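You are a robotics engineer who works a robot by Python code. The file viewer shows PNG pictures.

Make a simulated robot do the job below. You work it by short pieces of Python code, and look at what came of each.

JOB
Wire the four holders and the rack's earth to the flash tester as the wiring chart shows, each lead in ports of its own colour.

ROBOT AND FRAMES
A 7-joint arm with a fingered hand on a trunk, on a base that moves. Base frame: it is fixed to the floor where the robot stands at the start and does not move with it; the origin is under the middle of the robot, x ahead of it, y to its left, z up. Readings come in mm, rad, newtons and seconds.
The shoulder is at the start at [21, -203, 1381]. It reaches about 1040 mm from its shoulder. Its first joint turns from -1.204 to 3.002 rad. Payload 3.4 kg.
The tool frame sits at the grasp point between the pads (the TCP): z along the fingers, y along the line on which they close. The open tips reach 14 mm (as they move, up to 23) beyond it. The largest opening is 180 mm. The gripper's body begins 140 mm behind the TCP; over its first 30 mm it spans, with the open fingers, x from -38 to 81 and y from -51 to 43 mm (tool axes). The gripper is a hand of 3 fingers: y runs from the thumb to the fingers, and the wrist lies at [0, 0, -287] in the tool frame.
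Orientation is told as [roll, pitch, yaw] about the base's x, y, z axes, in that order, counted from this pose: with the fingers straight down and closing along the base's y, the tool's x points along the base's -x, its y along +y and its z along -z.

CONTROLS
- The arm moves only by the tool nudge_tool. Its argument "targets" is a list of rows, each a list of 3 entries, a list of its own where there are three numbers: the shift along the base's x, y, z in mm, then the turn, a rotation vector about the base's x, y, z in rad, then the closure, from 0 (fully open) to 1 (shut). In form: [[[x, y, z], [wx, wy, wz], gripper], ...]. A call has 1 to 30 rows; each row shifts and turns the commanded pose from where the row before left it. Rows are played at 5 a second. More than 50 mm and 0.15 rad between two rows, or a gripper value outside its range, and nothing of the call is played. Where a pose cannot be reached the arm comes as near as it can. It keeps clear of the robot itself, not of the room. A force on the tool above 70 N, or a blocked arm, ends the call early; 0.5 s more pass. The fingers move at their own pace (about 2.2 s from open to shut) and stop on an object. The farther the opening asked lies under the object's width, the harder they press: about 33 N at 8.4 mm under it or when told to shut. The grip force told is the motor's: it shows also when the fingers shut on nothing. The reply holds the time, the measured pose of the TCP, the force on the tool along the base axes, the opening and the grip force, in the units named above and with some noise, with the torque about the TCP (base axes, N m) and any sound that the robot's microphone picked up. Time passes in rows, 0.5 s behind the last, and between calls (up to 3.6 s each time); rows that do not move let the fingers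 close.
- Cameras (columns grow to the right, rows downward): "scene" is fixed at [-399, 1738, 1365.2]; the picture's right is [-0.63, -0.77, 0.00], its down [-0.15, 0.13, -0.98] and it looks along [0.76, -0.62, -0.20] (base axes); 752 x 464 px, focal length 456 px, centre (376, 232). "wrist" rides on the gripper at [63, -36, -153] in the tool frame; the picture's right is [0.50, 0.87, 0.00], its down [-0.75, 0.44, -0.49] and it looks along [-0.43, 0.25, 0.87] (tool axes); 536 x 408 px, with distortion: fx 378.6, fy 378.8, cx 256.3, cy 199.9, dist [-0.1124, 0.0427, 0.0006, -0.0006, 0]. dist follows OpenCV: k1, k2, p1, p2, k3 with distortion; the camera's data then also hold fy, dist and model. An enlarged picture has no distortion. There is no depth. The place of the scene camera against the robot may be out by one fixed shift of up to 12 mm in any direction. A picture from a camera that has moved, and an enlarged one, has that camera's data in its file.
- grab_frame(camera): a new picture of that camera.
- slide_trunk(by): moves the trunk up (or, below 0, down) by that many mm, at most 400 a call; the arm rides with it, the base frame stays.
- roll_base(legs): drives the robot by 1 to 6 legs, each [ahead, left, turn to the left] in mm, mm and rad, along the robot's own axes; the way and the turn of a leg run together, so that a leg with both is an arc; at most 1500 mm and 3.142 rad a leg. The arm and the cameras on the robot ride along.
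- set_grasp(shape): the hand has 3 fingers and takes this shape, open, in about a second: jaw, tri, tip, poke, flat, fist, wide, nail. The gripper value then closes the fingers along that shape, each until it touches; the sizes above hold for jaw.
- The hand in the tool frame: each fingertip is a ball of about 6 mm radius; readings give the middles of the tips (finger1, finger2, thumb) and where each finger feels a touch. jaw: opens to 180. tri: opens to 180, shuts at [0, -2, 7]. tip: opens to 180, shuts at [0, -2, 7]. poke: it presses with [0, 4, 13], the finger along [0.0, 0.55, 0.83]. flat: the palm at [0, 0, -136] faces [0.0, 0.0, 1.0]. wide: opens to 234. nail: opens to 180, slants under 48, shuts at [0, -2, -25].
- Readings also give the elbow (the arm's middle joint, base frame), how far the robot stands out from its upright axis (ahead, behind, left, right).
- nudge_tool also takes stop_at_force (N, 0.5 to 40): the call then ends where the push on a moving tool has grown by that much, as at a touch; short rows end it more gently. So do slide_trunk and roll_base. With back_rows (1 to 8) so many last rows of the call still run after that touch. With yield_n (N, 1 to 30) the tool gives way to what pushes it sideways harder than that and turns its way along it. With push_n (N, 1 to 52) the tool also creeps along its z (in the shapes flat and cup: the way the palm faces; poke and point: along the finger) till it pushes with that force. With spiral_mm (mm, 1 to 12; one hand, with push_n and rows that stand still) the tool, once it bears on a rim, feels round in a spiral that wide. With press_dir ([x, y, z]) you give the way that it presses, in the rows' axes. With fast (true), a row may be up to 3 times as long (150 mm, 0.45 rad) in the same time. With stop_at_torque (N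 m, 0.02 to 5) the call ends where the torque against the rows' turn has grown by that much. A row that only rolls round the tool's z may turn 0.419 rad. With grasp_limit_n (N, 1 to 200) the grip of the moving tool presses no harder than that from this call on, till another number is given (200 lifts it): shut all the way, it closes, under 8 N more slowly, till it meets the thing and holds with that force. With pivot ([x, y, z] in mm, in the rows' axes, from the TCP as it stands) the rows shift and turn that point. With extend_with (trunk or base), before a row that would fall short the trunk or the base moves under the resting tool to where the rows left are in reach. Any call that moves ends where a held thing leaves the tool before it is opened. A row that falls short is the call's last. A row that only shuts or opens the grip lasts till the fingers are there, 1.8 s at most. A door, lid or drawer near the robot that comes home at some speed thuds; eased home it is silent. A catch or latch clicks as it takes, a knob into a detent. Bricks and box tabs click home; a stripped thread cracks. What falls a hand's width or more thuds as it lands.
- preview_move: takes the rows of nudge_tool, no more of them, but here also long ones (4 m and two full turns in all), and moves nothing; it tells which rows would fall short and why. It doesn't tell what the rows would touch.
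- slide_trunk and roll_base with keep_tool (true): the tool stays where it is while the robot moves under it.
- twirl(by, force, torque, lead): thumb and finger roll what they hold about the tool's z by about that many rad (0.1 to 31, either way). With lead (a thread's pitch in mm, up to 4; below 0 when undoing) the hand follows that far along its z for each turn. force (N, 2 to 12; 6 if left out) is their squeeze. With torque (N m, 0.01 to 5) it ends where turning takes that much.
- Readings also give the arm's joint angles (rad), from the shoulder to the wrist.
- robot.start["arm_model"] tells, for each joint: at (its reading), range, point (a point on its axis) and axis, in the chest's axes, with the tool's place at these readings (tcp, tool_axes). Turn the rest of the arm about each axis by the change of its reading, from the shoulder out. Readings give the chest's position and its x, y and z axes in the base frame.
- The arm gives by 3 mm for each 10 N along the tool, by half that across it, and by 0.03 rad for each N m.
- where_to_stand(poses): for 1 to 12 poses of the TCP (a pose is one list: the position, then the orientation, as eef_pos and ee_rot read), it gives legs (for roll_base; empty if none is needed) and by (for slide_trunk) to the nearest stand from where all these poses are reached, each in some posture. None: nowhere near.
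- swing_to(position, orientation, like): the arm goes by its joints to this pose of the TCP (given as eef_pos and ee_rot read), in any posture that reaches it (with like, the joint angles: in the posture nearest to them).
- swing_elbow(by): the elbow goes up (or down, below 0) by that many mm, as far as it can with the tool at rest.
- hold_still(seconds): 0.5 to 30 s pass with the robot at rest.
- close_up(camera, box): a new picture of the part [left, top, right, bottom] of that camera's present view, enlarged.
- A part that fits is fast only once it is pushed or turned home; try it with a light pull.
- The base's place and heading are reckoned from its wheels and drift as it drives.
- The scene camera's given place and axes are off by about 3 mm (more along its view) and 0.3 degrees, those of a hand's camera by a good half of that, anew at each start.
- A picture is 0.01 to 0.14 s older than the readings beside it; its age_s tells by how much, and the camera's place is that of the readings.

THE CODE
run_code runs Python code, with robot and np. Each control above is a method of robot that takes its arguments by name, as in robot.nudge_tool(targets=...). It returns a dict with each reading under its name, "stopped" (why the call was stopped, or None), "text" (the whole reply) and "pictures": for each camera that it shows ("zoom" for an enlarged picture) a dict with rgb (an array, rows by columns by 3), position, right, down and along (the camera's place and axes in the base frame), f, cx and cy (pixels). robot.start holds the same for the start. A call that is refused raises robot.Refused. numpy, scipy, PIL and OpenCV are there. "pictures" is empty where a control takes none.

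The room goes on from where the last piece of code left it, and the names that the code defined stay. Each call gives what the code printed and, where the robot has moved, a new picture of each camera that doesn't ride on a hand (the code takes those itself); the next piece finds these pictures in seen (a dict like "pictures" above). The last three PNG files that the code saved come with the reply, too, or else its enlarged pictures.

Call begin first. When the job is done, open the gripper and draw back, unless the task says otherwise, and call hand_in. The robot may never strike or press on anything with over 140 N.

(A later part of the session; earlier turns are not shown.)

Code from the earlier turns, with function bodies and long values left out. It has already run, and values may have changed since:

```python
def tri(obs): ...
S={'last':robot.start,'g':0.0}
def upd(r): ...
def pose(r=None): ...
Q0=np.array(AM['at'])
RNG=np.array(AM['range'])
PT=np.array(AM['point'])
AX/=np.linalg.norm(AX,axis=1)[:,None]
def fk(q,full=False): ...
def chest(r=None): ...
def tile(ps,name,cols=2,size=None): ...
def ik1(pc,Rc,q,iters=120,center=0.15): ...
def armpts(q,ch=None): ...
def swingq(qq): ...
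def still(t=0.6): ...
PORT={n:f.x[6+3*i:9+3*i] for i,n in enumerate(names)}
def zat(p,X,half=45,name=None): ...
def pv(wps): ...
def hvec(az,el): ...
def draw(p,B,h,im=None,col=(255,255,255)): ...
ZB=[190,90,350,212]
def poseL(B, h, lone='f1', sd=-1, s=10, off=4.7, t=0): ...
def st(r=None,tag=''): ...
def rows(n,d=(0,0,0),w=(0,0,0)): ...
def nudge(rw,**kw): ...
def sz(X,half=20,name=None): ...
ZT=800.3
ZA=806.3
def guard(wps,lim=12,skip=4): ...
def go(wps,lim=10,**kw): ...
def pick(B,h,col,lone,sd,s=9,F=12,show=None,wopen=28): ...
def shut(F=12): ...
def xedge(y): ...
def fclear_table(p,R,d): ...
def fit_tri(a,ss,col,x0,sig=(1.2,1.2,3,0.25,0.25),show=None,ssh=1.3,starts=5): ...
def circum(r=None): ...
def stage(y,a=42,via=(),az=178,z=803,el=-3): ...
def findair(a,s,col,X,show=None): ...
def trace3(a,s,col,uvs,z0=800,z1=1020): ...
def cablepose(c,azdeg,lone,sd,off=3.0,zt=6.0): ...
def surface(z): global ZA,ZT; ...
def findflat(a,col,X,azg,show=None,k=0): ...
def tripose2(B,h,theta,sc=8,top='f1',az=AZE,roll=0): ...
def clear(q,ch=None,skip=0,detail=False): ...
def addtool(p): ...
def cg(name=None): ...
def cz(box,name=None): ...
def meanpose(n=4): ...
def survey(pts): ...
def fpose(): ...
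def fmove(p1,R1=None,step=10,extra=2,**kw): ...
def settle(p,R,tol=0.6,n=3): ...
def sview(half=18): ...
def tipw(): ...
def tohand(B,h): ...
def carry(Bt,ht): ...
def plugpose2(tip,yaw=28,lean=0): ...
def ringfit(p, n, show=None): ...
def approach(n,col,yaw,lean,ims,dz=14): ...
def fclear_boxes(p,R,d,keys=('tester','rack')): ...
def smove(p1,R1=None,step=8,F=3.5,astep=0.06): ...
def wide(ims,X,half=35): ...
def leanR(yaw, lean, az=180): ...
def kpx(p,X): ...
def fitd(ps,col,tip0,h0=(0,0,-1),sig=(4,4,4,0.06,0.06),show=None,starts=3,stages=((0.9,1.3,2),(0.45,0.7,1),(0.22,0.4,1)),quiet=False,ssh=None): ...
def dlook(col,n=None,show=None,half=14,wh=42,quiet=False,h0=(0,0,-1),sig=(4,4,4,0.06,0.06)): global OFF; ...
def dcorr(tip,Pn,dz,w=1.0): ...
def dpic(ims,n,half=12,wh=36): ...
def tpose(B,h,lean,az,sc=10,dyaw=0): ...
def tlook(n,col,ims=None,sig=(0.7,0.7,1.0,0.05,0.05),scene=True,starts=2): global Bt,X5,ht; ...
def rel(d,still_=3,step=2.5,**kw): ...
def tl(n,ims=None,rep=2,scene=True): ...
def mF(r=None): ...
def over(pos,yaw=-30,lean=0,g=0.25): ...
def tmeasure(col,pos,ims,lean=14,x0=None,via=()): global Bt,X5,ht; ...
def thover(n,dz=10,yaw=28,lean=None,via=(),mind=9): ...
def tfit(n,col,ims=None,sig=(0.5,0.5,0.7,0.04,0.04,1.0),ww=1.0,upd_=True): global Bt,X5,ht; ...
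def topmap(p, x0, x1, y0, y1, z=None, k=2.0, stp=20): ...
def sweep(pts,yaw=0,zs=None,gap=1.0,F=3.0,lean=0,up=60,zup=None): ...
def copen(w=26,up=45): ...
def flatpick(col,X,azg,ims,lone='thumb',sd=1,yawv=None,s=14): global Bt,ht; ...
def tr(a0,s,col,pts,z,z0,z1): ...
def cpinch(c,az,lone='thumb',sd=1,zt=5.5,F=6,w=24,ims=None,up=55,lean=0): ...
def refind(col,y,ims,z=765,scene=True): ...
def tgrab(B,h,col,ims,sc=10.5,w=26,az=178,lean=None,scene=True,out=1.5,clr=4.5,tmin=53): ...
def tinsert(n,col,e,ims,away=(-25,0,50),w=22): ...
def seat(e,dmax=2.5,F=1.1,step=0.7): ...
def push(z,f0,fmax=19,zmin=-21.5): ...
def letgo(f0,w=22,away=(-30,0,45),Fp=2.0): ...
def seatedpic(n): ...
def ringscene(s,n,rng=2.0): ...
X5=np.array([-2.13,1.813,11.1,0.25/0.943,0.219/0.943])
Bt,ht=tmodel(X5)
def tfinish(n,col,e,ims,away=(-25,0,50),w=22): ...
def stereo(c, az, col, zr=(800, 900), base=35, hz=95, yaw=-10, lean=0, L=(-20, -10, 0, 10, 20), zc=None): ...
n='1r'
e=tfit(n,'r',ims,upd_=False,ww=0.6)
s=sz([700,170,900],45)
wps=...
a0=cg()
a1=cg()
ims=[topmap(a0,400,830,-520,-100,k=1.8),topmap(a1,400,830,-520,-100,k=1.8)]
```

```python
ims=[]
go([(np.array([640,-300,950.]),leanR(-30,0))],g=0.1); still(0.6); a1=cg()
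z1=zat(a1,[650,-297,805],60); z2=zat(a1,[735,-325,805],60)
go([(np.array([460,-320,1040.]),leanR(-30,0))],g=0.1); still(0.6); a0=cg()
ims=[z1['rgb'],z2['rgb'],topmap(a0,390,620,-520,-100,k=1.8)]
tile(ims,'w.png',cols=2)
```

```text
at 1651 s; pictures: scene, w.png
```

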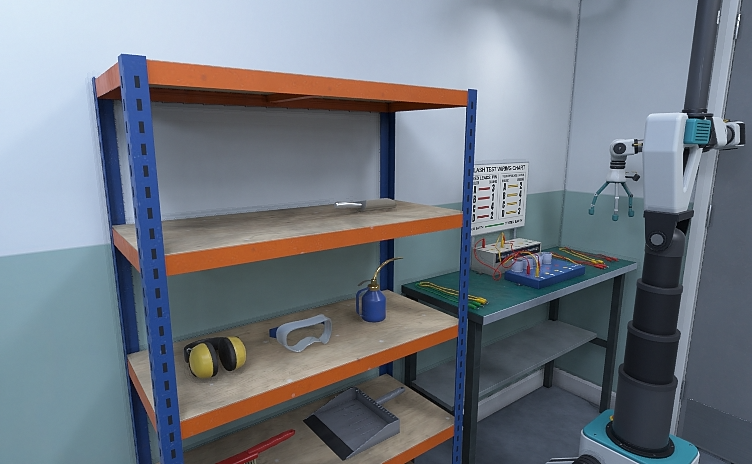

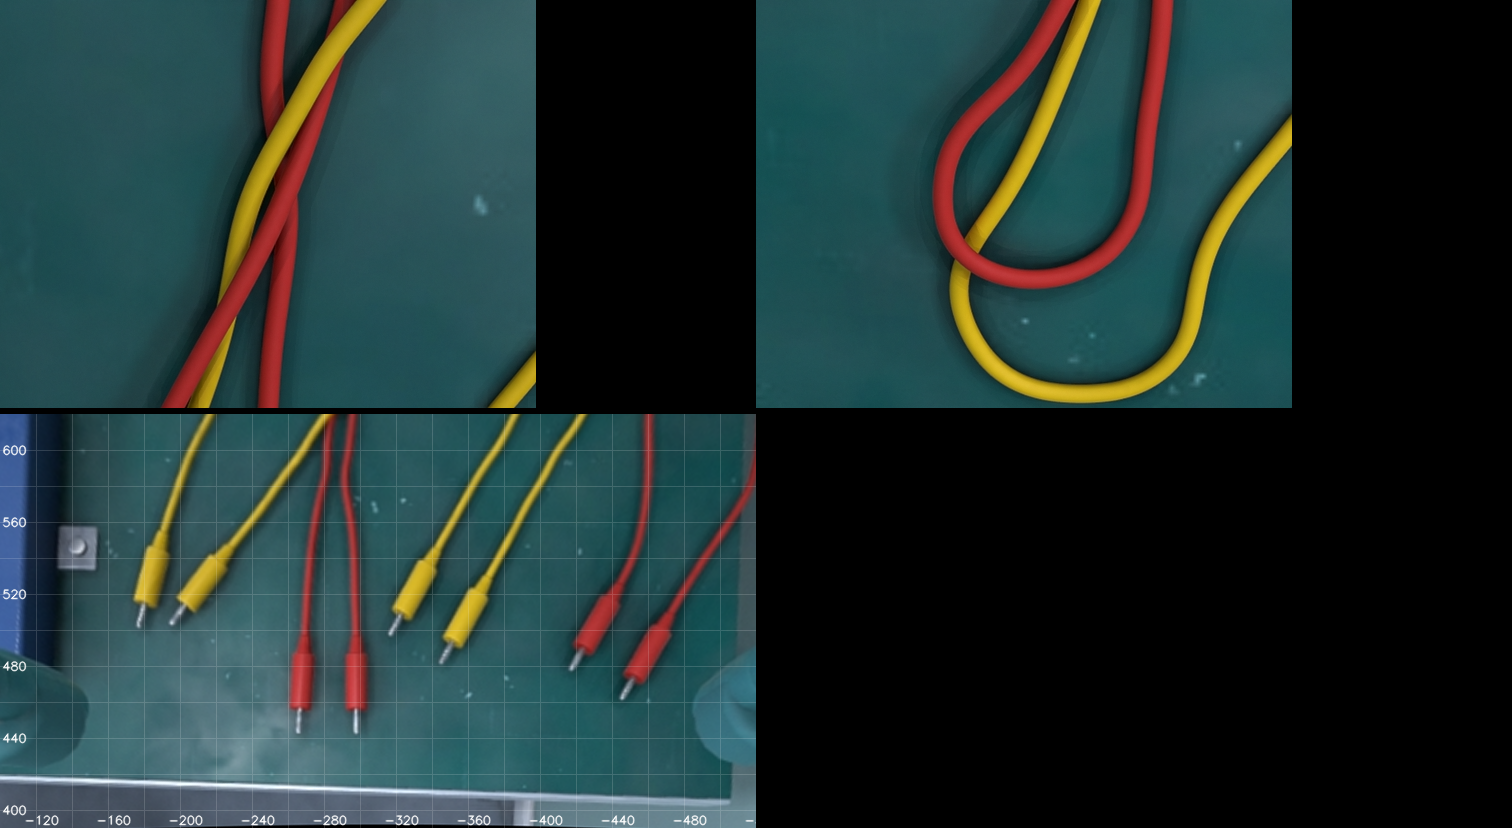

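```python
def flatpick(col,X,azg,ims,lone='thumb',sd=1,s=14):
    global Bt,ht
    X=np.array([X[0],X[1],ZA],float)
    _,Rg=poseL(X,hvec(np.radians(azg),0),lone,sd,s)
    go([(X+[0,0,85],Rg)],g=1-60/180,step=30); still(0.5)
    a0=cg(); a=zat(a0,X,70)
    B,h=findflat(a,col,X,azg,None)[:2]
    if np.linalg.norm((B+15*h-X)[:2])>14: ims.append(draw(a,B,h)); raise RuntimeError('wrong plug?')
    tmp=[]
    B,h=pick(B,h,col,lone,sd,s=s,show=tmp); ims.append(tmp[-1])
    shut(10)
    Bt,ht=tohand(B,h)
    p0,Ra=pose(); smove(p0+[0,0,16],Ra,step=5); r=S['last']; nudge(rows(2))
    w=S['last']['width']; ims.append(cz(ZB)['rgb'])
    if w<6 or r['stopped']: raise RuntimeError('pick failed w=%.1f'%w)
    return B,h
ims=[]
flatpick('r',(472,-267),178,ims)
a,s=stage(-245,a=43)
B,h=findair(a,s,'r',[385,-245,760],ims)
print('from edge',xedge(B[1])-B[0]); Bs_,hs_=B,h
go([(np.array([500,-280,1040.]),leanR(-30,0))],g=0.1); still(0.6); a0=cg()
ims=ims[2:]+[topmap(a0,420,830,-520,-100,k=1.2)]
tile(ims,'w.png',cols=3)
```

```text
fit B [ 485.245 -268.798  806.3  ] az 176.1 el -0.0 [(285, 0.08)]
fit B [ 483.19  -270.632  806.3  ] az 176.0 el -0.0 [(211, 0.11)]
fit B [ 485.7   -267.9    806.301] az 176.1 el -0.0 [(313, 0.13)]
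pressed [471.6, -261.6, 815.3] mF [-0.23, -0.1, 1.57] w 27.0 gf 0.2 tips [[18.2, 10.4, 6.8], [-17.2, 10.2, 7.1], [-0.2, -19.5, 7.0]] touch [[18.0, 10.0, 14.8], [-17.6, 9.0, 14.7], [0.3, -21.8, 14.5]] []
fit B [ 484.956 -269.158  806.301] az 175.8 el -0.0 [(338, 0.07)]
pinch pt in hand [-0.632 -5.538  8.24 ]
shut [471.5, -261.5, 815.1] mF [-0.83, 0.23, 2.99] w 13.5 gf 10.6 tips [[6.6, 7.4, 4.9], [-2.7, 6.9, 5.4], [-0.1, -12.0, 7.0]] touch [[4.0, 3.5, 6.4], [-1.7, 3.7, 5.7], [0.6, -9.2, 6.6]] []
 [356.6, -240.4, 809.8] mF [0.27, -0.17, 0.21] w 13.5 gf 9.7 tips [[6.6, 7.4, 4.9], [-2.7, 6.9, 5.4], [-0.1, -12.0, 7.0]] touch [[4.2, 3.8, 5.7], [-2.6, 4.2, 5.6], [0.0, -7.5, 6.9]] []
blob [ 377.878 -242.011  762.74 ] [0.058958179469933494, 0.05895817946985619] [-0.598  0.076 -0.798]
fitw B [ 385.53  -242.988  773.141] az 173.0 el -53.8 [(127, 0.28), (207, 0.07)]
from edge 28.959234402921368
at 1678 s; pictures: scene, w.png
```

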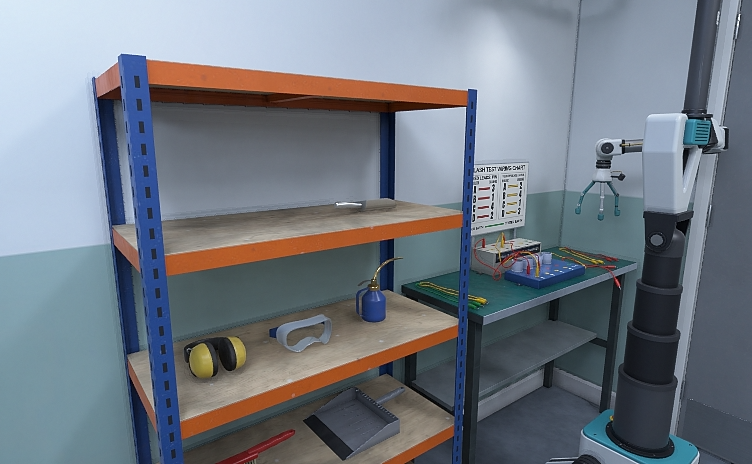

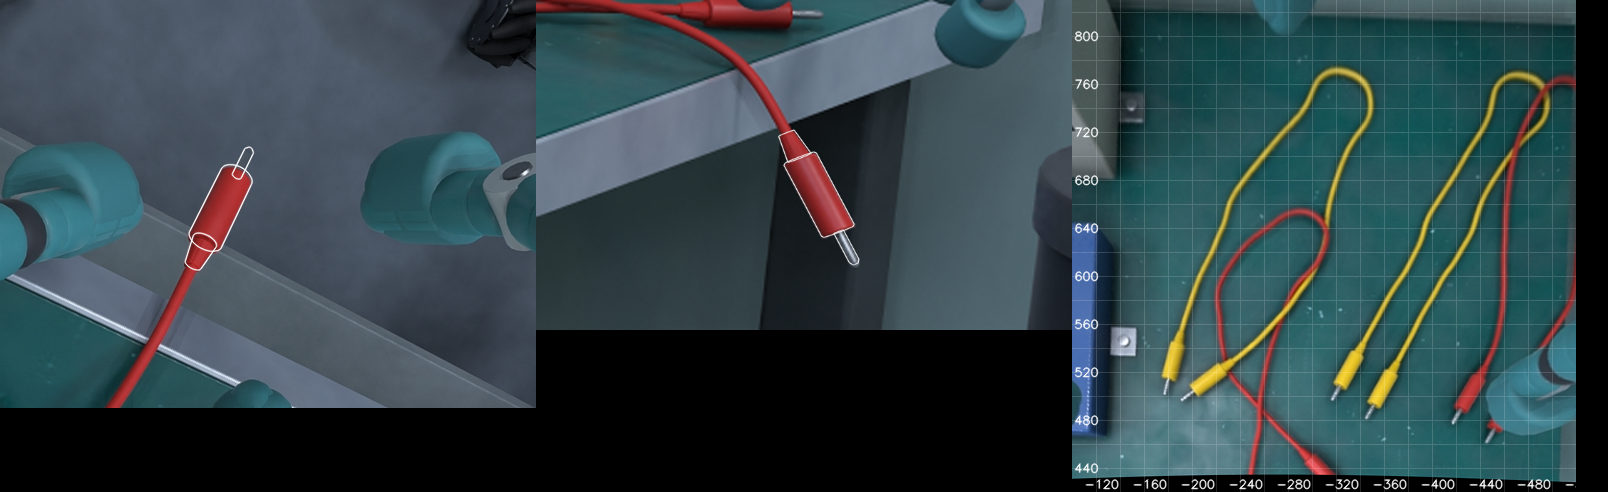

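```python
def bestlean(B,h,w=26,out=1.5,clr=4.5,az=178,sc=10.5,lo=-8):
    for lean in range(lo,40):
        pg,Rg=tpose(B,h,lean,az,sc)
        if fclear_table(pg+hvec(np.radians(az),0)*out,Rg,w/2)>=clr: return lean
ims=[]
go([(np.array([380,-245,900.]),leanR(10,0))],g=1-50/180)
ln=tgrab(Bs_,hs_,'r',ims,lean=bestlean(Bs_,hs_))
ims=[]
tmeasure('r',[420,-200,930],ims)
s=sz([520,-230,850],40); ims.append(s['rgb'])
tile(ims,'w.png',cols=2)
```

```text
lean -4 t 58 clear 5.1
grip pt off [ 2.  -0.8 -0.1] h [-0.59  0.08 -0.8 ] None
12N [378.8, -243.5, 768.9] mF [0.17, -0.02, -0.05] w 9.2 gf 11.9 tips [[7.0, 4.1, 7.1], [-11.1, 5.8, 6.6], [0.2, -9.7, 5.7]] touch [[4.2, 3.2, 7.6], [-7.6, 3.2, 7.5], [-0.1, -5.3, 6.6]] []
tri c [-3.154  1.083] s 12.9 h [0.242 0.201 0.949] t 71.7 tip [ 4.109  7.132 35.042] shifts [ 0.187 -0.005] score 58
at 1702 s; pictures: scene, w.png
```

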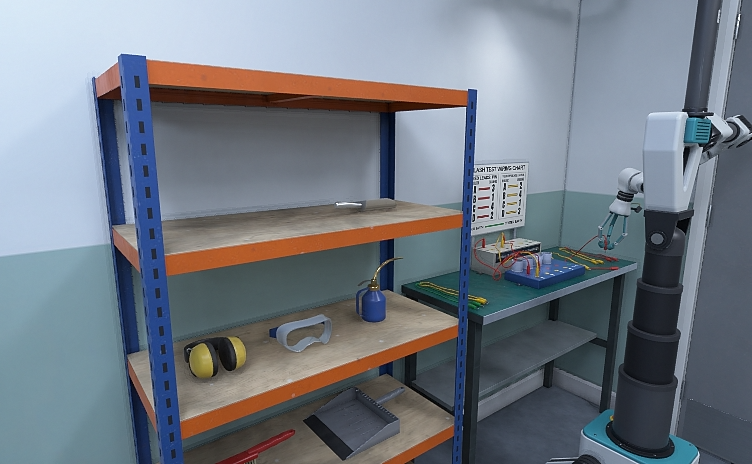

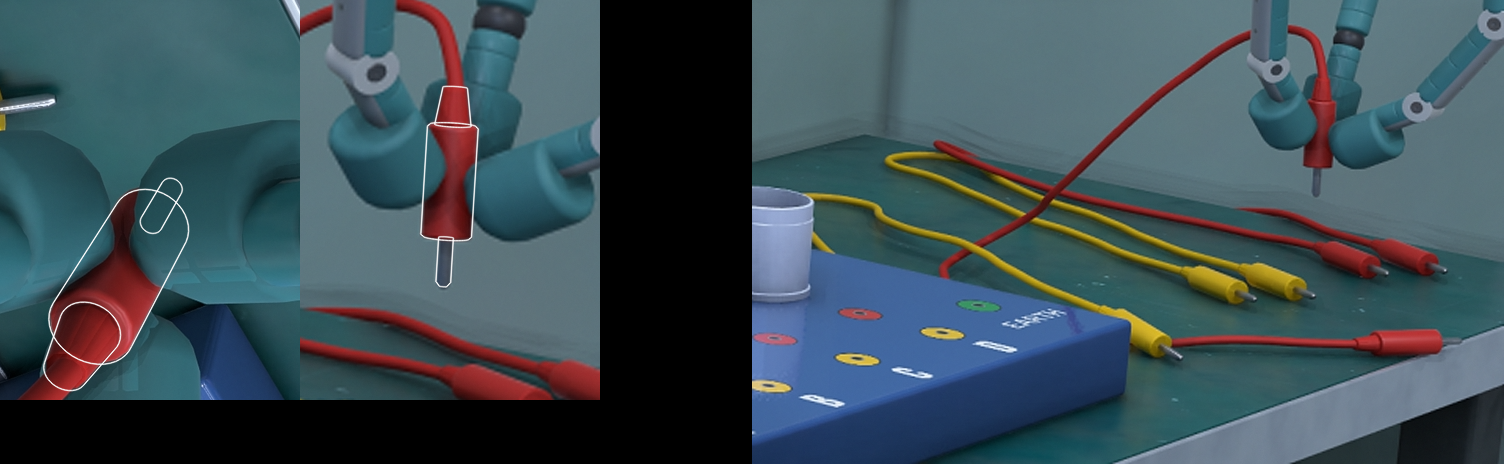

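```python
ims=[]
Rv=leanR(28,14)
wps=[(np.array([330,-290,900.]),Rv),(np.array([270,-310,930.]),Rv),(np.array([260,-310,1050.]),Rv)]
print(pv(wps),guard(wps))
if 'short' not in pv(wps) and guard(wps)[0]>15:
    for w_ in wps[:2]: smove(*w_,step=10,F=1.5)
    s=sz([480,-260,850],45); ims.append(s['rgb'])
    smove(*wps[2],step=10,F=1.5); st()
    s=sz([480,-260,850],45); ims.append(s['rgb'])
    tile(ims,'w.png',cols=2)
```

```text
every row is in reach (94.82923751338416, 'rightwall', array([ 374., -246.,  915.]))
["stopped in row 5: the force on the tool changed by as much as was asked; the commanded pose now lies on the row's line, as far along as the tool got"]
 [260.0, -309.8, 1048.6] mF [0.56, 0.01, -0.35] w 9.1 gf 12.2 tips [[6.8, 4.0, 7.2], [-10.3, 4.4, 6.4], [0.2, -9.7, 5.7]] touch [[3.6, 2.6, 8.0], [-7.6, 4.6, 7.6], [-1.2, -5.0, 6.3]] []
at 1718 s; pictures: scene, w.png
```

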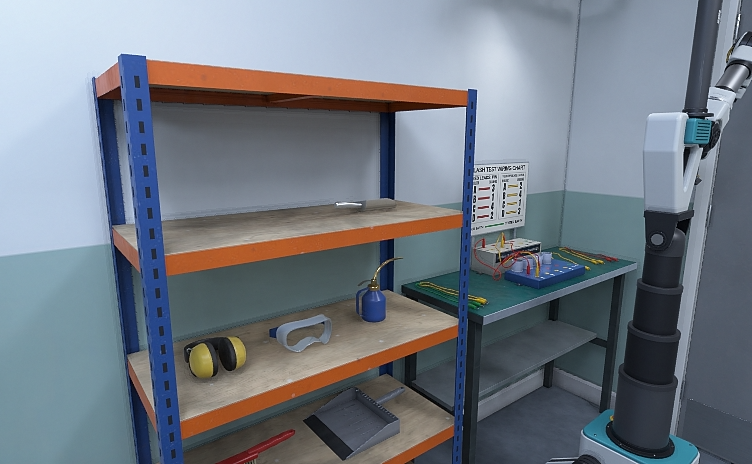

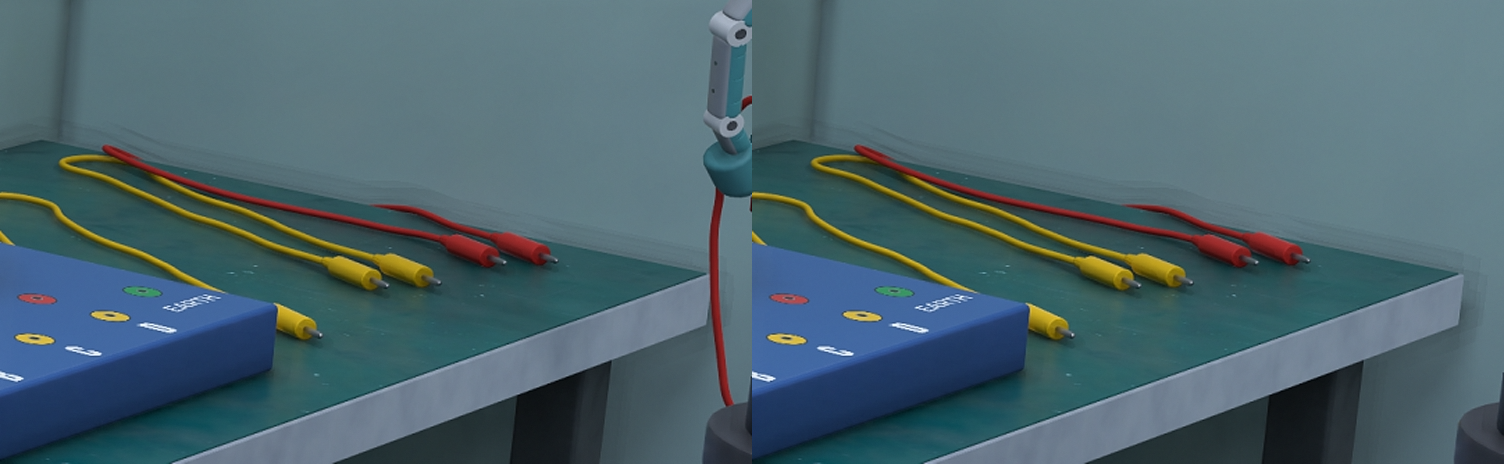

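```python
ims=[]
print(S['last']['elbow'],S['last']['joint angles'])
Rv=leanR(28,10)
wps=[(np.array([330,-280,1200.]),Rv),(np.array([370,-270,1490.]),Rv),(np.array([480,-270,1490.]),Rv)]
print(pv(wps),guard(wps))
```

```text
[36.2, -230.4, 1659.0] [0.222, 2.485, -1.375, 2.525, 1.169, -0.105, -1.497]
every row is in reach (165.61484474532358, 'rightwall', array([ 283., -300., 1099.]))
at 1722 s; pictures: scene
```

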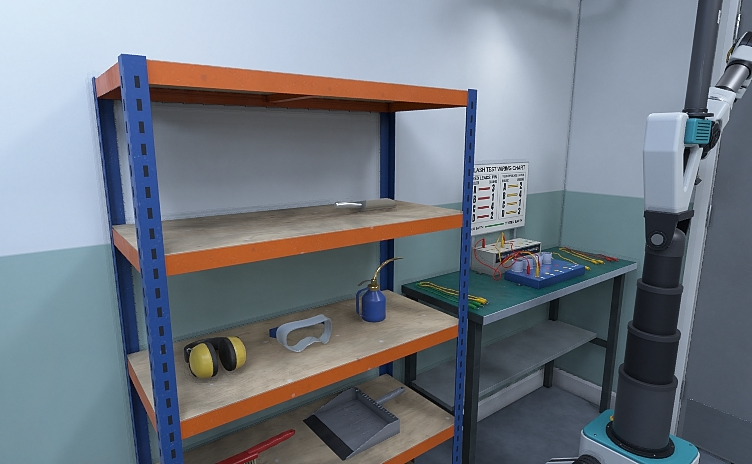

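```python
ims=[]
wps=[(np.array([310,-280,1200.]),Rv),(np.array([325,-270,1490.]),Rv)]
print(pv(wps),guard(wps))
for w_ in wps:
    smove(*w_,step=12,F=3); print(S['last']['elbow'],S['last']['joint angles'])
still(2); st()
s=sz([380,-270,1100],110); ims.append(s['rgb']); ims.append(cg()['rgb'])
tile(ims,'w.png',cols=2)
```

```text
every row is in reach (163.21321064435585, 'rightwall', array([ 277., -300., 1099.]))
[-72.6, -219.3, 1633.9] [0.656, 2.506, -0.81, 2.482, 2.075, -0.929, -1.922]
[-56.7, -241.6, 1616.7] [0.677, 2.367, -0.058, 1.904, 2.421, -1.785, -1.871]
 [323.8, -271.8, 1491.1] mF [-0.07, -0.01, -0.4] w 9.8 gf 12.4 tips [[5.7, 4.6, 6.1], [-10.3, 4.4, 6.4], [0.2, -9.7, 5.7]] touch [[3.1, 3.0, 7.1], [-7.9, 2.5, 6.4], [-1.2, -5.6, 6.7]] []
at 1750 s; pictures: scene, w.png
```

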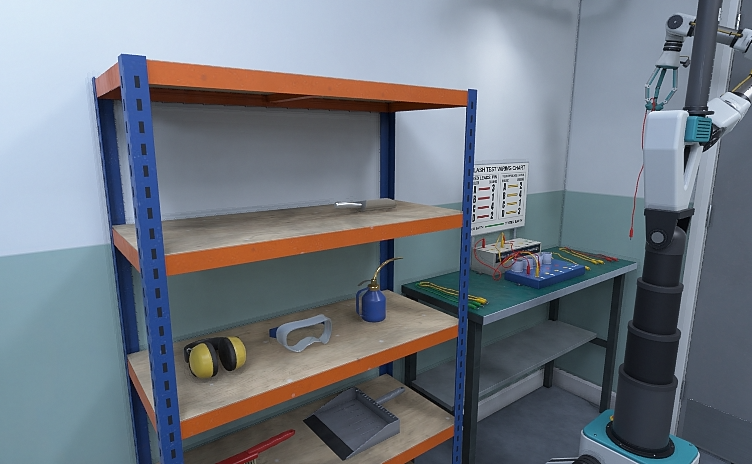

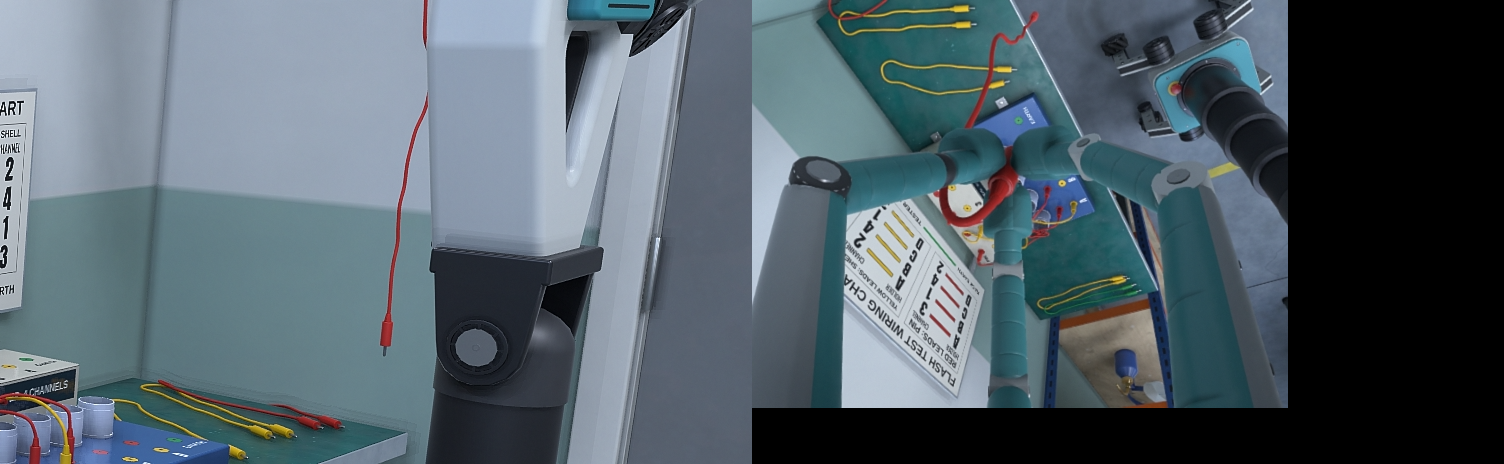

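```python
a0=cg(); X,rs_=tri([(s,385,356),(a0,283,14)]); print(X,rs_); p0,_=pose(); d=X-p0; print(d)
tgt=np.array([452,-272,ZT+2]); pT=tgt-d
wps=[(pT+[0,0,45],Rv),(pT,Rv),(pT+[70,0,-45],Rv),(pT+[150,10,-130],Rv)]
print(pT,pv(wps),guard(wps))
ims=[]
smove(*wps[0],step=10,F=3); still(3)
s=sz([480,-270,850],40); ims.append(s['rgb'])
for w_ in wps[1:]: smove(*w_,step=8,F=3)
print(S['last']['elbow'],S['last']['joint angles'])
s=sz([480,-270,850],40); ims.append(s['rgb'])
tile(ims,'w.png',cols=2)
```

```text
[ 359.559 -281.179  947.247] [1.6537379737499036, 1.6537379737500562]
[  35.759   -9.379 -543.853]
[ 416.241 -262.621 1346.153] every row is in reach (132.00414766597896, 'rightwall', array([ 526., -258., 1259.]))
[161.1, -297.8, 1577.8] [-0.183, 2.119, 0.131, 1.957, 1.974, -1.152, -1.63]
at 1773 s; pictures: scene, w.png
```

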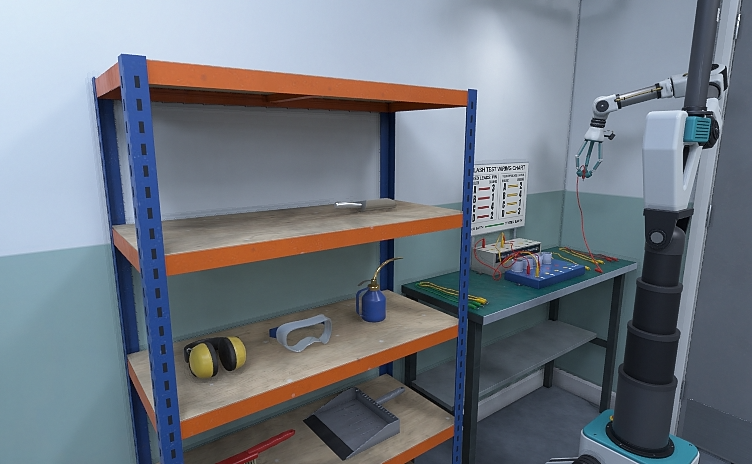

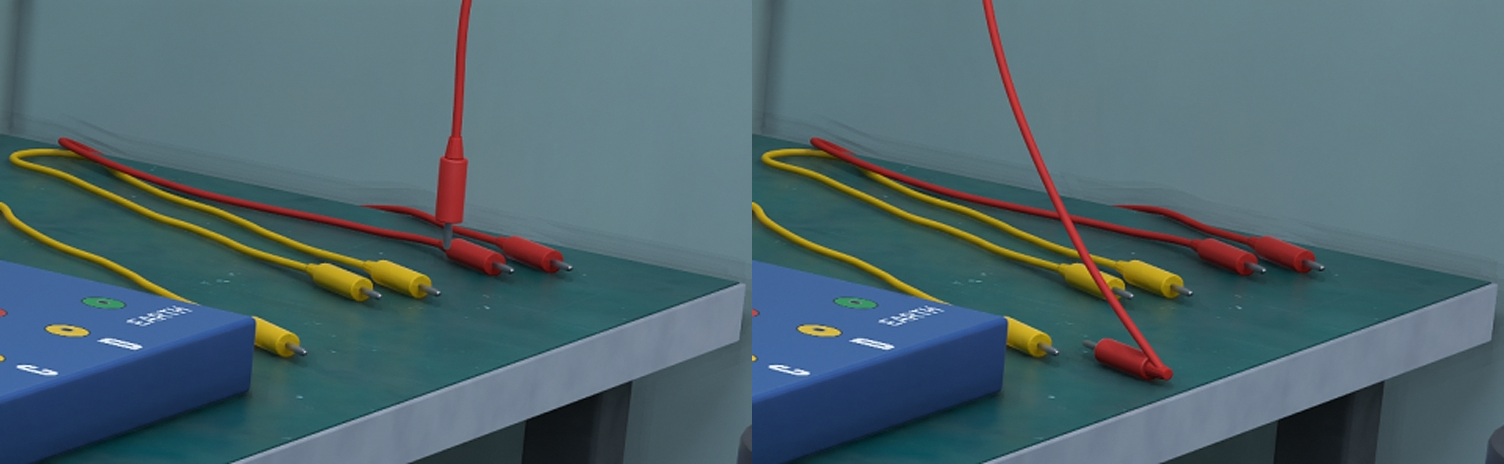

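```python
ims=[]
wps=[(np.array([560,-262,1300.]),Rv),(np.array([650,-266,1300.]),Rv),(np.array([715,-270,1262.]),Rv)]
print(pv(wps),guard(wps))
for w_ in wps[:2]: smove(*w_,step=8,F=2)
still(0.6); s=sz([480,-270,850],40); ims.append(s['rgb'])
smove(*wps[2],step=8,F=2); still(0.6)
print(S['last']['elbow'],S['last']['joint angles'])
s=sz([480,-270,850],40); ims.append(s['rgb'])
tile(ims,'w.png',cols=2)
```

```text
every row is in reach (101.02943206585076, 'backwall', array([ 715., -270., 1262.]))
[295.3, -230.0, 1581.2] [-0.702, 2.365, 0.518, 1.318, 2.185, -1.246, -1.881]
at 1793 s; pictures: scene, w.png
```

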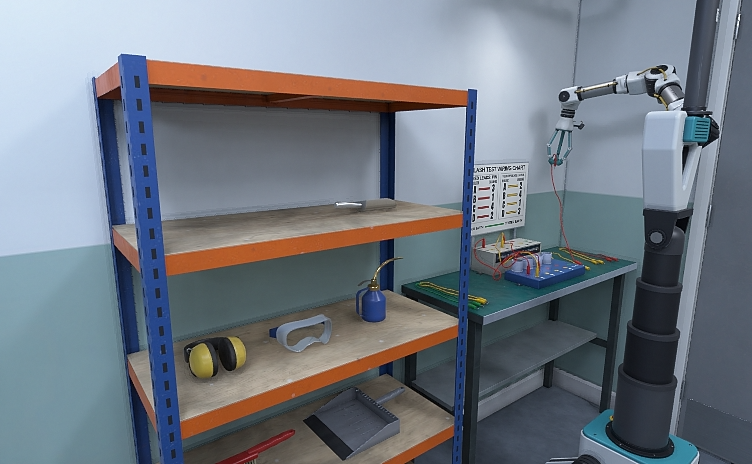

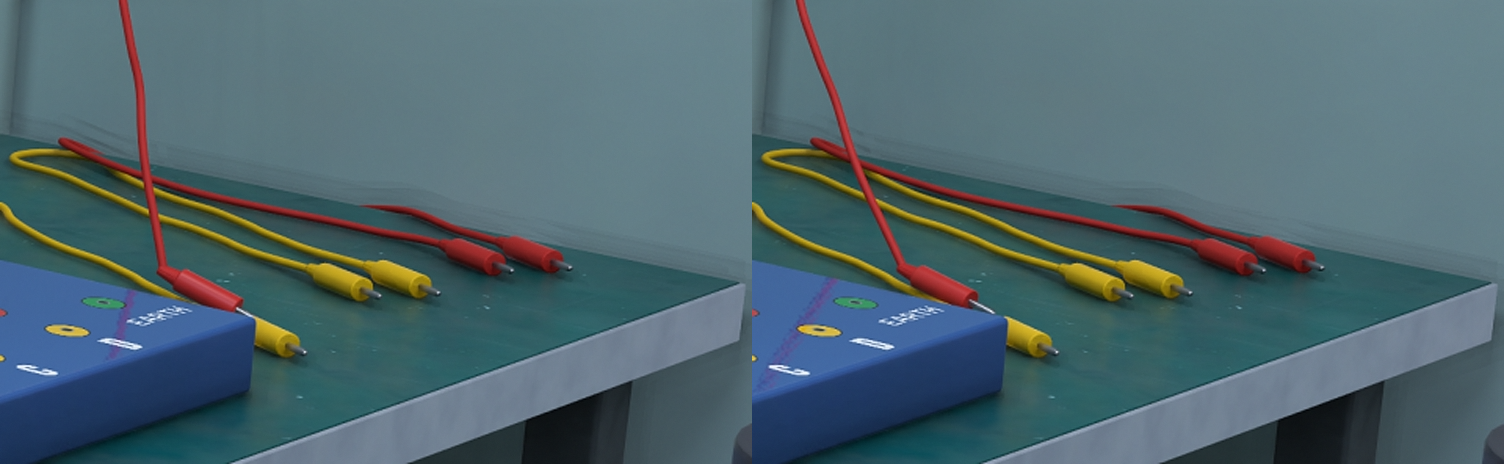

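```python
ims=[]
smove([700,-250,1150],Rv,step=10,F=2.5)
r=upd(robot.swing_elbow(by=-260)); print(r['stopped'],r['elbow'],r['joint angles'],r['eef_pos'])
wps=[(np.array([660,-190,1060.]),leanR(28,14)),(np.array([540,-60,1010.]),leanR(28,14)),(np.array([480,0,950.]),leanR(28,14))]
print(pv(wps),guard(wps))
for w_ in wps: smove(*w_,step=12,F=2.5)
still(0.6); print(S['last']['elbow'],S['last']['joint angles'])
tmp=[]
X5,Bt,ht=fit_tri(cz(ZB),[sview()],'r',np.r_[circum(),X5[2:]],show=tmp,starts=5)
ims.append(np.hstack([t_[:400] for t_ in tmp]))
s=sz([580,-100,900],50); ims.append(s['rgb'])
tile(ims,'w.png',cols=2)
```

```text
None [282.8, -300.6, 1451.4] [-1.171, 2.053, 1.133, 1.559, 1.681, -1.339, -1.625] [699.8, -249.8, 1150.3]
every row is in reach (106.68097494281378, 'chart', array([ 680., -220., 1105.]))
[337.2, -254.0, 1481.3] [-1.091, 2.297, 0.286, 2.454, 0.639, -0.829, -0.171]
tri c [-4.059  0.692] s 12.7 h [0.127 0.084 0.988] t 81.2 tip [-0.203  3.242 36.416] shifts [-0.747  0.363] score 47
at 1821 s; pictures: scene, w.png
```

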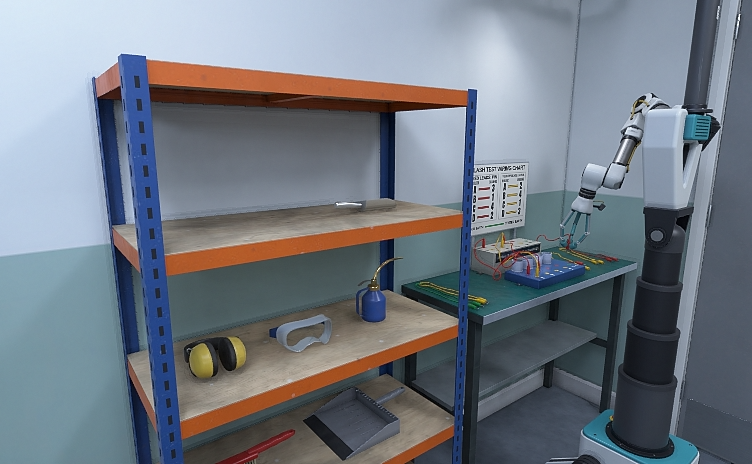

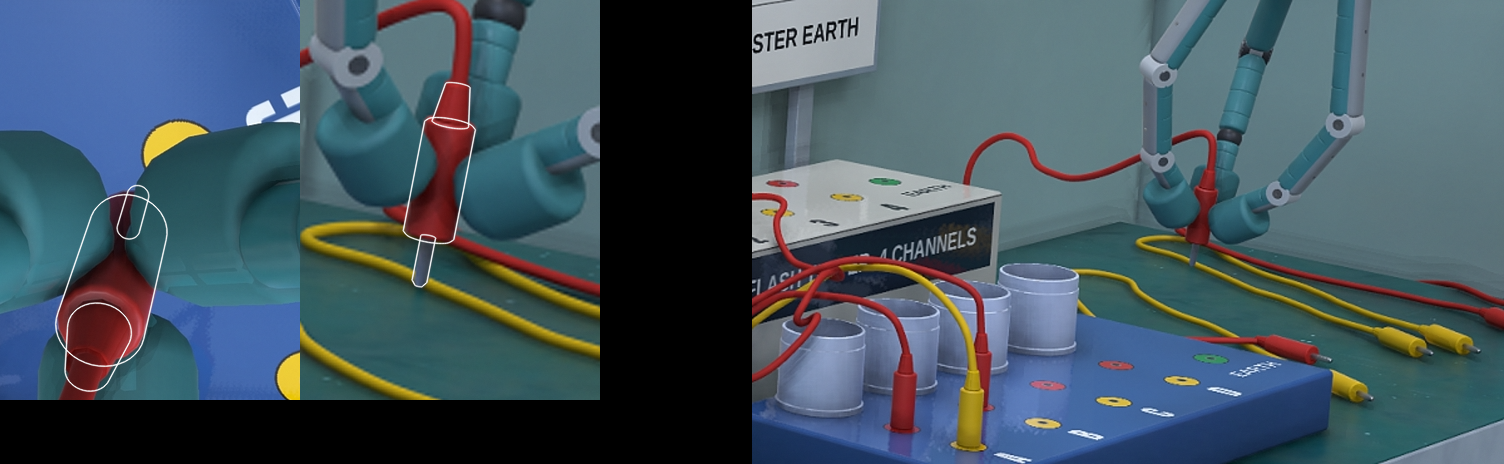

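```python
ims=[]
n='Cr'
thover(n,dz=11)
e=tfit(n,'r',ims,upd_=True,ww=0.7)
ok,f0=tinsert(n,'r',e,ims,away=(-25,0,50))
s=sz([600,-80,880],50); ims.append(np.hstack([seatedpic(n),s['rgb'][:340,:640]]))
tile(ims,'w.png',cols=1)
```

```text
lean 0 (135.88584157076426, 'holders', array([547.,  25., 885.])) {'tester': 115.5, 'rack': 4.6, 'holders': 19.6}
Traceback (most recent call last):
  File "code204", line 3, in <module>
    thover(n,dz=11)
    ~~~~~~^^^^^^^^^
  File "code145", line 25, in thover
    if 'short' in t or g[0]<-3: raise RuntimeError((t,g))
                                ^^^^^^^^^^^^^^^^^^^^^^^^^
RuntimeError: ('would fall short: row 2 (row 2: joint 1, 2 at its end (1 is at the shoulder); short by 31.0 mm and 0.0 rad; another posture of the arm reaches the last pose; with extend_with the robot looks for a place from which the rows are in reach)', (135.88584157076426, 'holders', array([547.,  25., 885.])))
at 1821 s; pictures: scene
```

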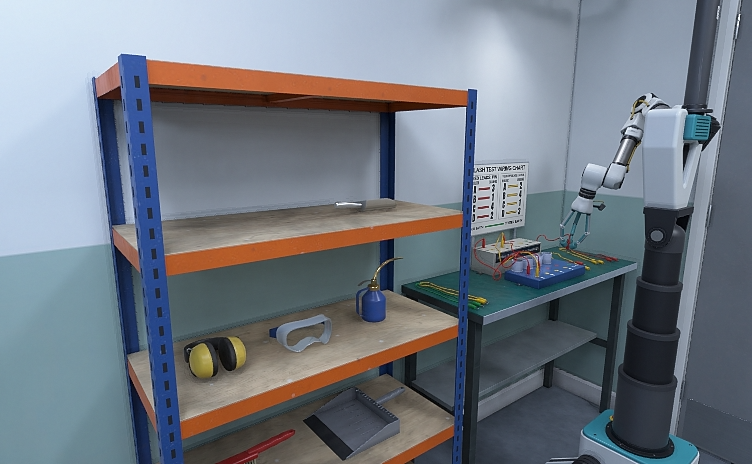

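```python
print(RNG.round(2).tolist())
r=upd(robot.slide_trunk(by=-110,keep_tool=True)); print(r['stopped'],r['elbow'],r['joint angles'],r['eef_pos'],r['chest position'],r['chest axes'])
p1,R1=plugpose2(PORT[n]+[0,0,11],28,0)
wps=[(p1+[0,0,32],R1),(p1,R1),(p1+[0,0,-32],R1)]
print(pv(wps),guard(wps))
```

```text
[[-1.15, 2.97], [-0.4, 2.57], [-2.57, 2.57], [0.03, 2.51], [-2.86, 2.86], [-2.01, 2.01], [-3.0, 3.0]]
None [340.6, -208.4, 1525.5] [-0.819, 2.48, 0.089, 2.517, 0.675, -0.644, -0.054] [480.2, -1.5, 950.6] [74.1, 223.7, 1339.3] [[1.0, 0.0003, -0.0074], [-0.0003, 1.0, 0.0042], [0.0074, -0.0042, 1.0]]
would fall short: row 3 (row 3: joint 1, 2 at its end (1 is at the shoulder); short by 12.0 mm and 0.0 rad; another posture of the arm reaches the last pose; with extend_with the robot looks for a place from which the rows are in reach) (90.22325841153474, 'holders', array([547.,  25., 853.]))
at 1824 s; pictures: scene
```

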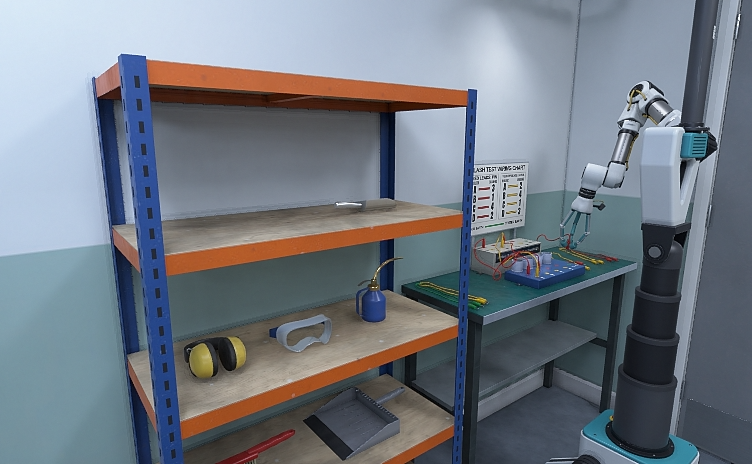

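```python
smove(p1+[0,0,50],R1,step=10,F=2.5)
r=upd(robot.slide_trunk(by=-50,keep_tool=True)); print(r['stopped'],r['elbow'],r['joint angles'],r['eef_pos'],r['chest position'])
wps=[(p1+[0,0,32],R1),(p1,R1),(p1+[0,0,-32],R1)]
t=pv(wps); print(t,guard(wps))
if 'short' not in t:
    ims=[]
    thover(n,dz=11)
    e=tfit(n,'r',ims,upd_=True,ww=0.7,sig=(0.8,0.8,0.8,0.06,0.06,1.0))
    tile(ims,'w.png',cols=1)
```

```text
None [358.5, -174.9, 1489.2] [-0.81, 2.562, 0.379, 2.337, 1.372, -0.665, -0.517] [547.4, 25.5, 934.5] [78.9, 223.9, 1288.6]
every row is in reach (77.24092754448733, 'holders', array([547.,  25., 853.]))
lean 0 (106.64036834764906, 'holders', array([547.,  25., 885.])) {'tester': 115.5, 'rack': 4.6, 'holders': 19.6}
  err [ 0.29  1.28 11.09] (prior [ 0.85  1.26 10.55] ) h [ 0.01   0.015 -1.   ] z [ 1.   0.1 -0.2 -0.4  0.2 -0.9] ring 47 0.95 [-1.9  0.5] [-0.1 -0.1 -0.1]
at 1835 s; pictures: scene, w.png
```

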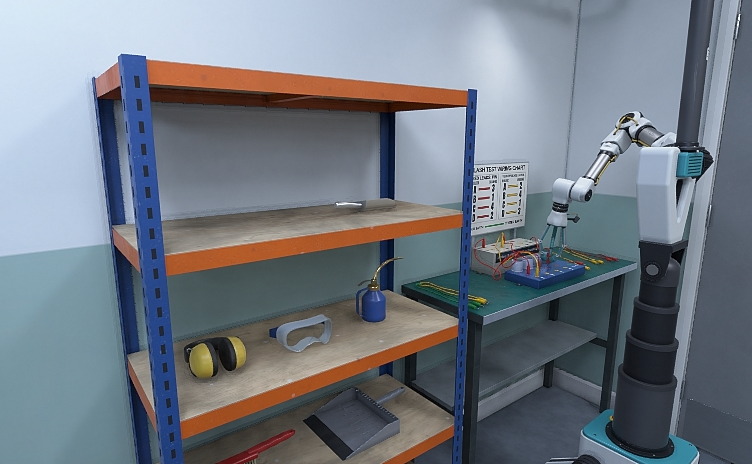

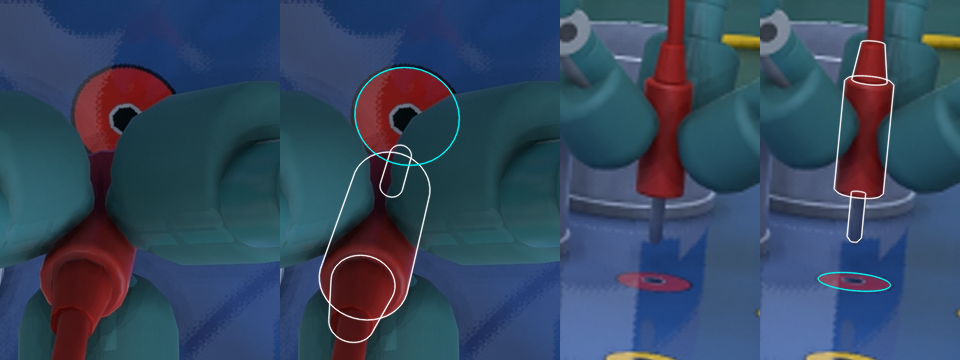

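```python
ims=[]
ok,f0=tinsert(n,'r',e,ims,away=(-15,0,50))
s=sz([600,-80,880],50); ims.append(np.hstack([seatedpic(n),s['rgb'][:340,:640]]))
tile(ims,'w.png',cols=1)
```

```text
err [ 0.12 -0.29  3.42] (prior [1.01 0.06 1.51] ) h [ 0.007  0.026 -1.   ] z [ 0.7  0.1  0.4 -0.1  0.4 -1.9] ring 26 0.92 [-1.6 -1.7] [-0.1 -0.  -0.1]
  seat 1.4:0.3 0.7:0.2 0.0:0.3 -0.7:0.6 -1.4:0.9 -2.1:1.6
  err [-0.02  0.93 -2.06] (prior [ 0.01  0.78 -2.78] ) h [ 0.032  0.032 -0.999] z [ 0.8  0.1  0.1 -0.6  0.1 -0.7] ring 16 0.88 [-1.8 -0.3] [-0.1 -0.  -0.1]
  push -3:2.4 -4:3.0 -4:3.3 -6:3.7 -7:3.4 -8:4.8 -10:6.5 -11:7.9 -12:9.2 -14:10.0 -15:11.5 -16:9.2 side [-1.5 -0.3] SNAP
  pull [3.8, 1.6, 1.0, -1.0, -4.0] HELD
at 1879 s; pictures: scene, w.png
```

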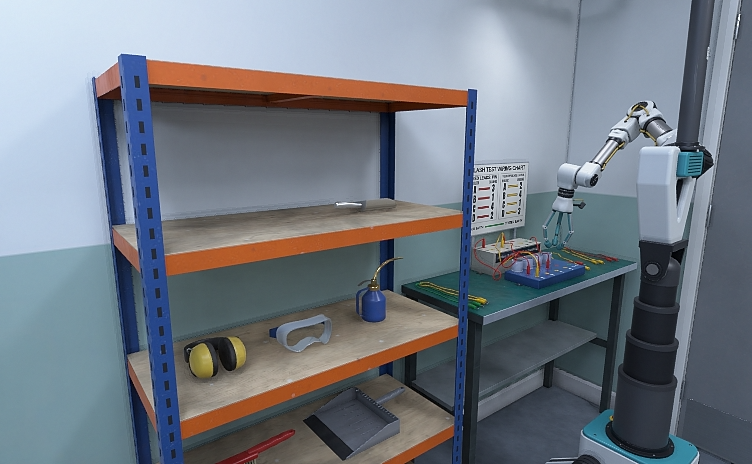

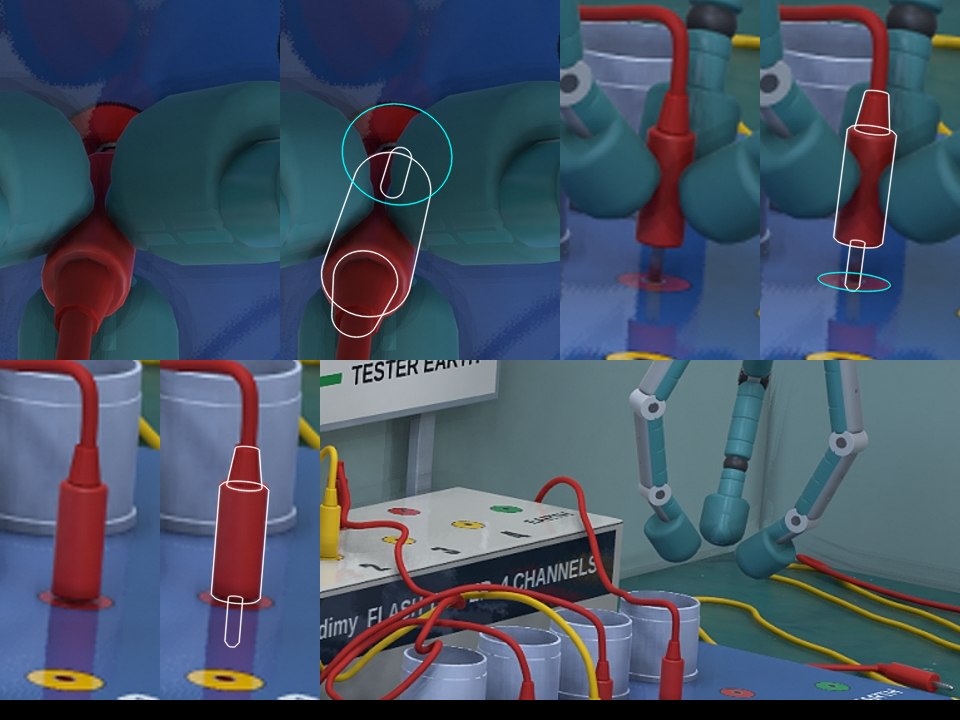

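```python
r=upd(robot.slide_trunk(by=92)); print(r['stopped'],r['elbow'],r['joint angles'],r['eef_pos'],r['chest position'])
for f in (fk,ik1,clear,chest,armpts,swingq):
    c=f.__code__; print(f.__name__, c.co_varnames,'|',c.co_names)
print(AX.round(2).tolist()); print(PT.round(0).tolist(),Q0)
print(fk(np.array(r['joint angles'])), chest())
```

```text
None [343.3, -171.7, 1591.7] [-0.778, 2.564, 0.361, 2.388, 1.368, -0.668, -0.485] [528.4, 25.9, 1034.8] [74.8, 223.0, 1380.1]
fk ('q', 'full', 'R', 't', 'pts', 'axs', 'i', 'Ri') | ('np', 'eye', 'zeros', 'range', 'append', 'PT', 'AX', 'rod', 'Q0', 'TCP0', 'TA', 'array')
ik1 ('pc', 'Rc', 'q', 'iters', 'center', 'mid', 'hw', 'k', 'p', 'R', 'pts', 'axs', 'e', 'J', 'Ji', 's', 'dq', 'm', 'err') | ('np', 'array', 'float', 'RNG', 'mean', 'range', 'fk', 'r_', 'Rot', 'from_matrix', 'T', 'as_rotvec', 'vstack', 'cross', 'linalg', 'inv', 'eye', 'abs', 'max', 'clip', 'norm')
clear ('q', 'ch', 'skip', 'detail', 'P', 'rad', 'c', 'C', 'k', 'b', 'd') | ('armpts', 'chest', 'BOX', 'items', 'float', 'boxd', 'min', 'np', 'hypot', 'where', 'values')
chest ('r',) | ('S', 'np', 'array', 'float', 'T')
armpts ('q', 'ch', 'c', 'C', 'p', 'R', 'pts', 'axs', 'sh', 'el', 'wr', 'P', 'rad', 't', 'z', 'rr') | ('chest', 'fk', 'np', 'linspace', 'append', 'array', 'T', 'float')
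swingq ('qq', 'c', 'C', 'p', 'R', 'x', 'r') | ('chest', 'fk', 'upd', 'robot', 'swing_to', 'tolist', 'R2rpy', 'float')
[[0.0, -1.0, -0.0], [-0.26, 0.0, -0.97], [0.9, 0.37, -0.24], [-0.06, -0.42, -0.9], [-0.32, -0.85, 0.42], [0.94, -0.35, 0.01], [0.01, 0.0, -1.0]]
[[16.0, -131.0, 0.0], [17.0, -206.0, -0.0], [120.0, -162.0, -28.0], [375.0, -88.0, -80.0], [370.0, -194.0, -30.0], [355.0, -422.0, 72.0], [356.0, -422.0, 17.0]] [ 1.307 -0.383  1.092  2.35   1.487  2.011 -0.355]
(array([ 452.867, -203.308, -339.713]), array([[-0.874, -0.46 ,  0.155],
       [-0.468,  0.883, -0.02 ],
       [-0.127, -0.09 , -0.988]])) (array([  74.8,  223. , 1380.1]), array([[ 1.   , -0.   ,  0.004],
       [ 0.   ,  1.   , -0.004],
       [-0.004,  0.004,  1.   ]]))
at 1881 s; pictures: scene
```

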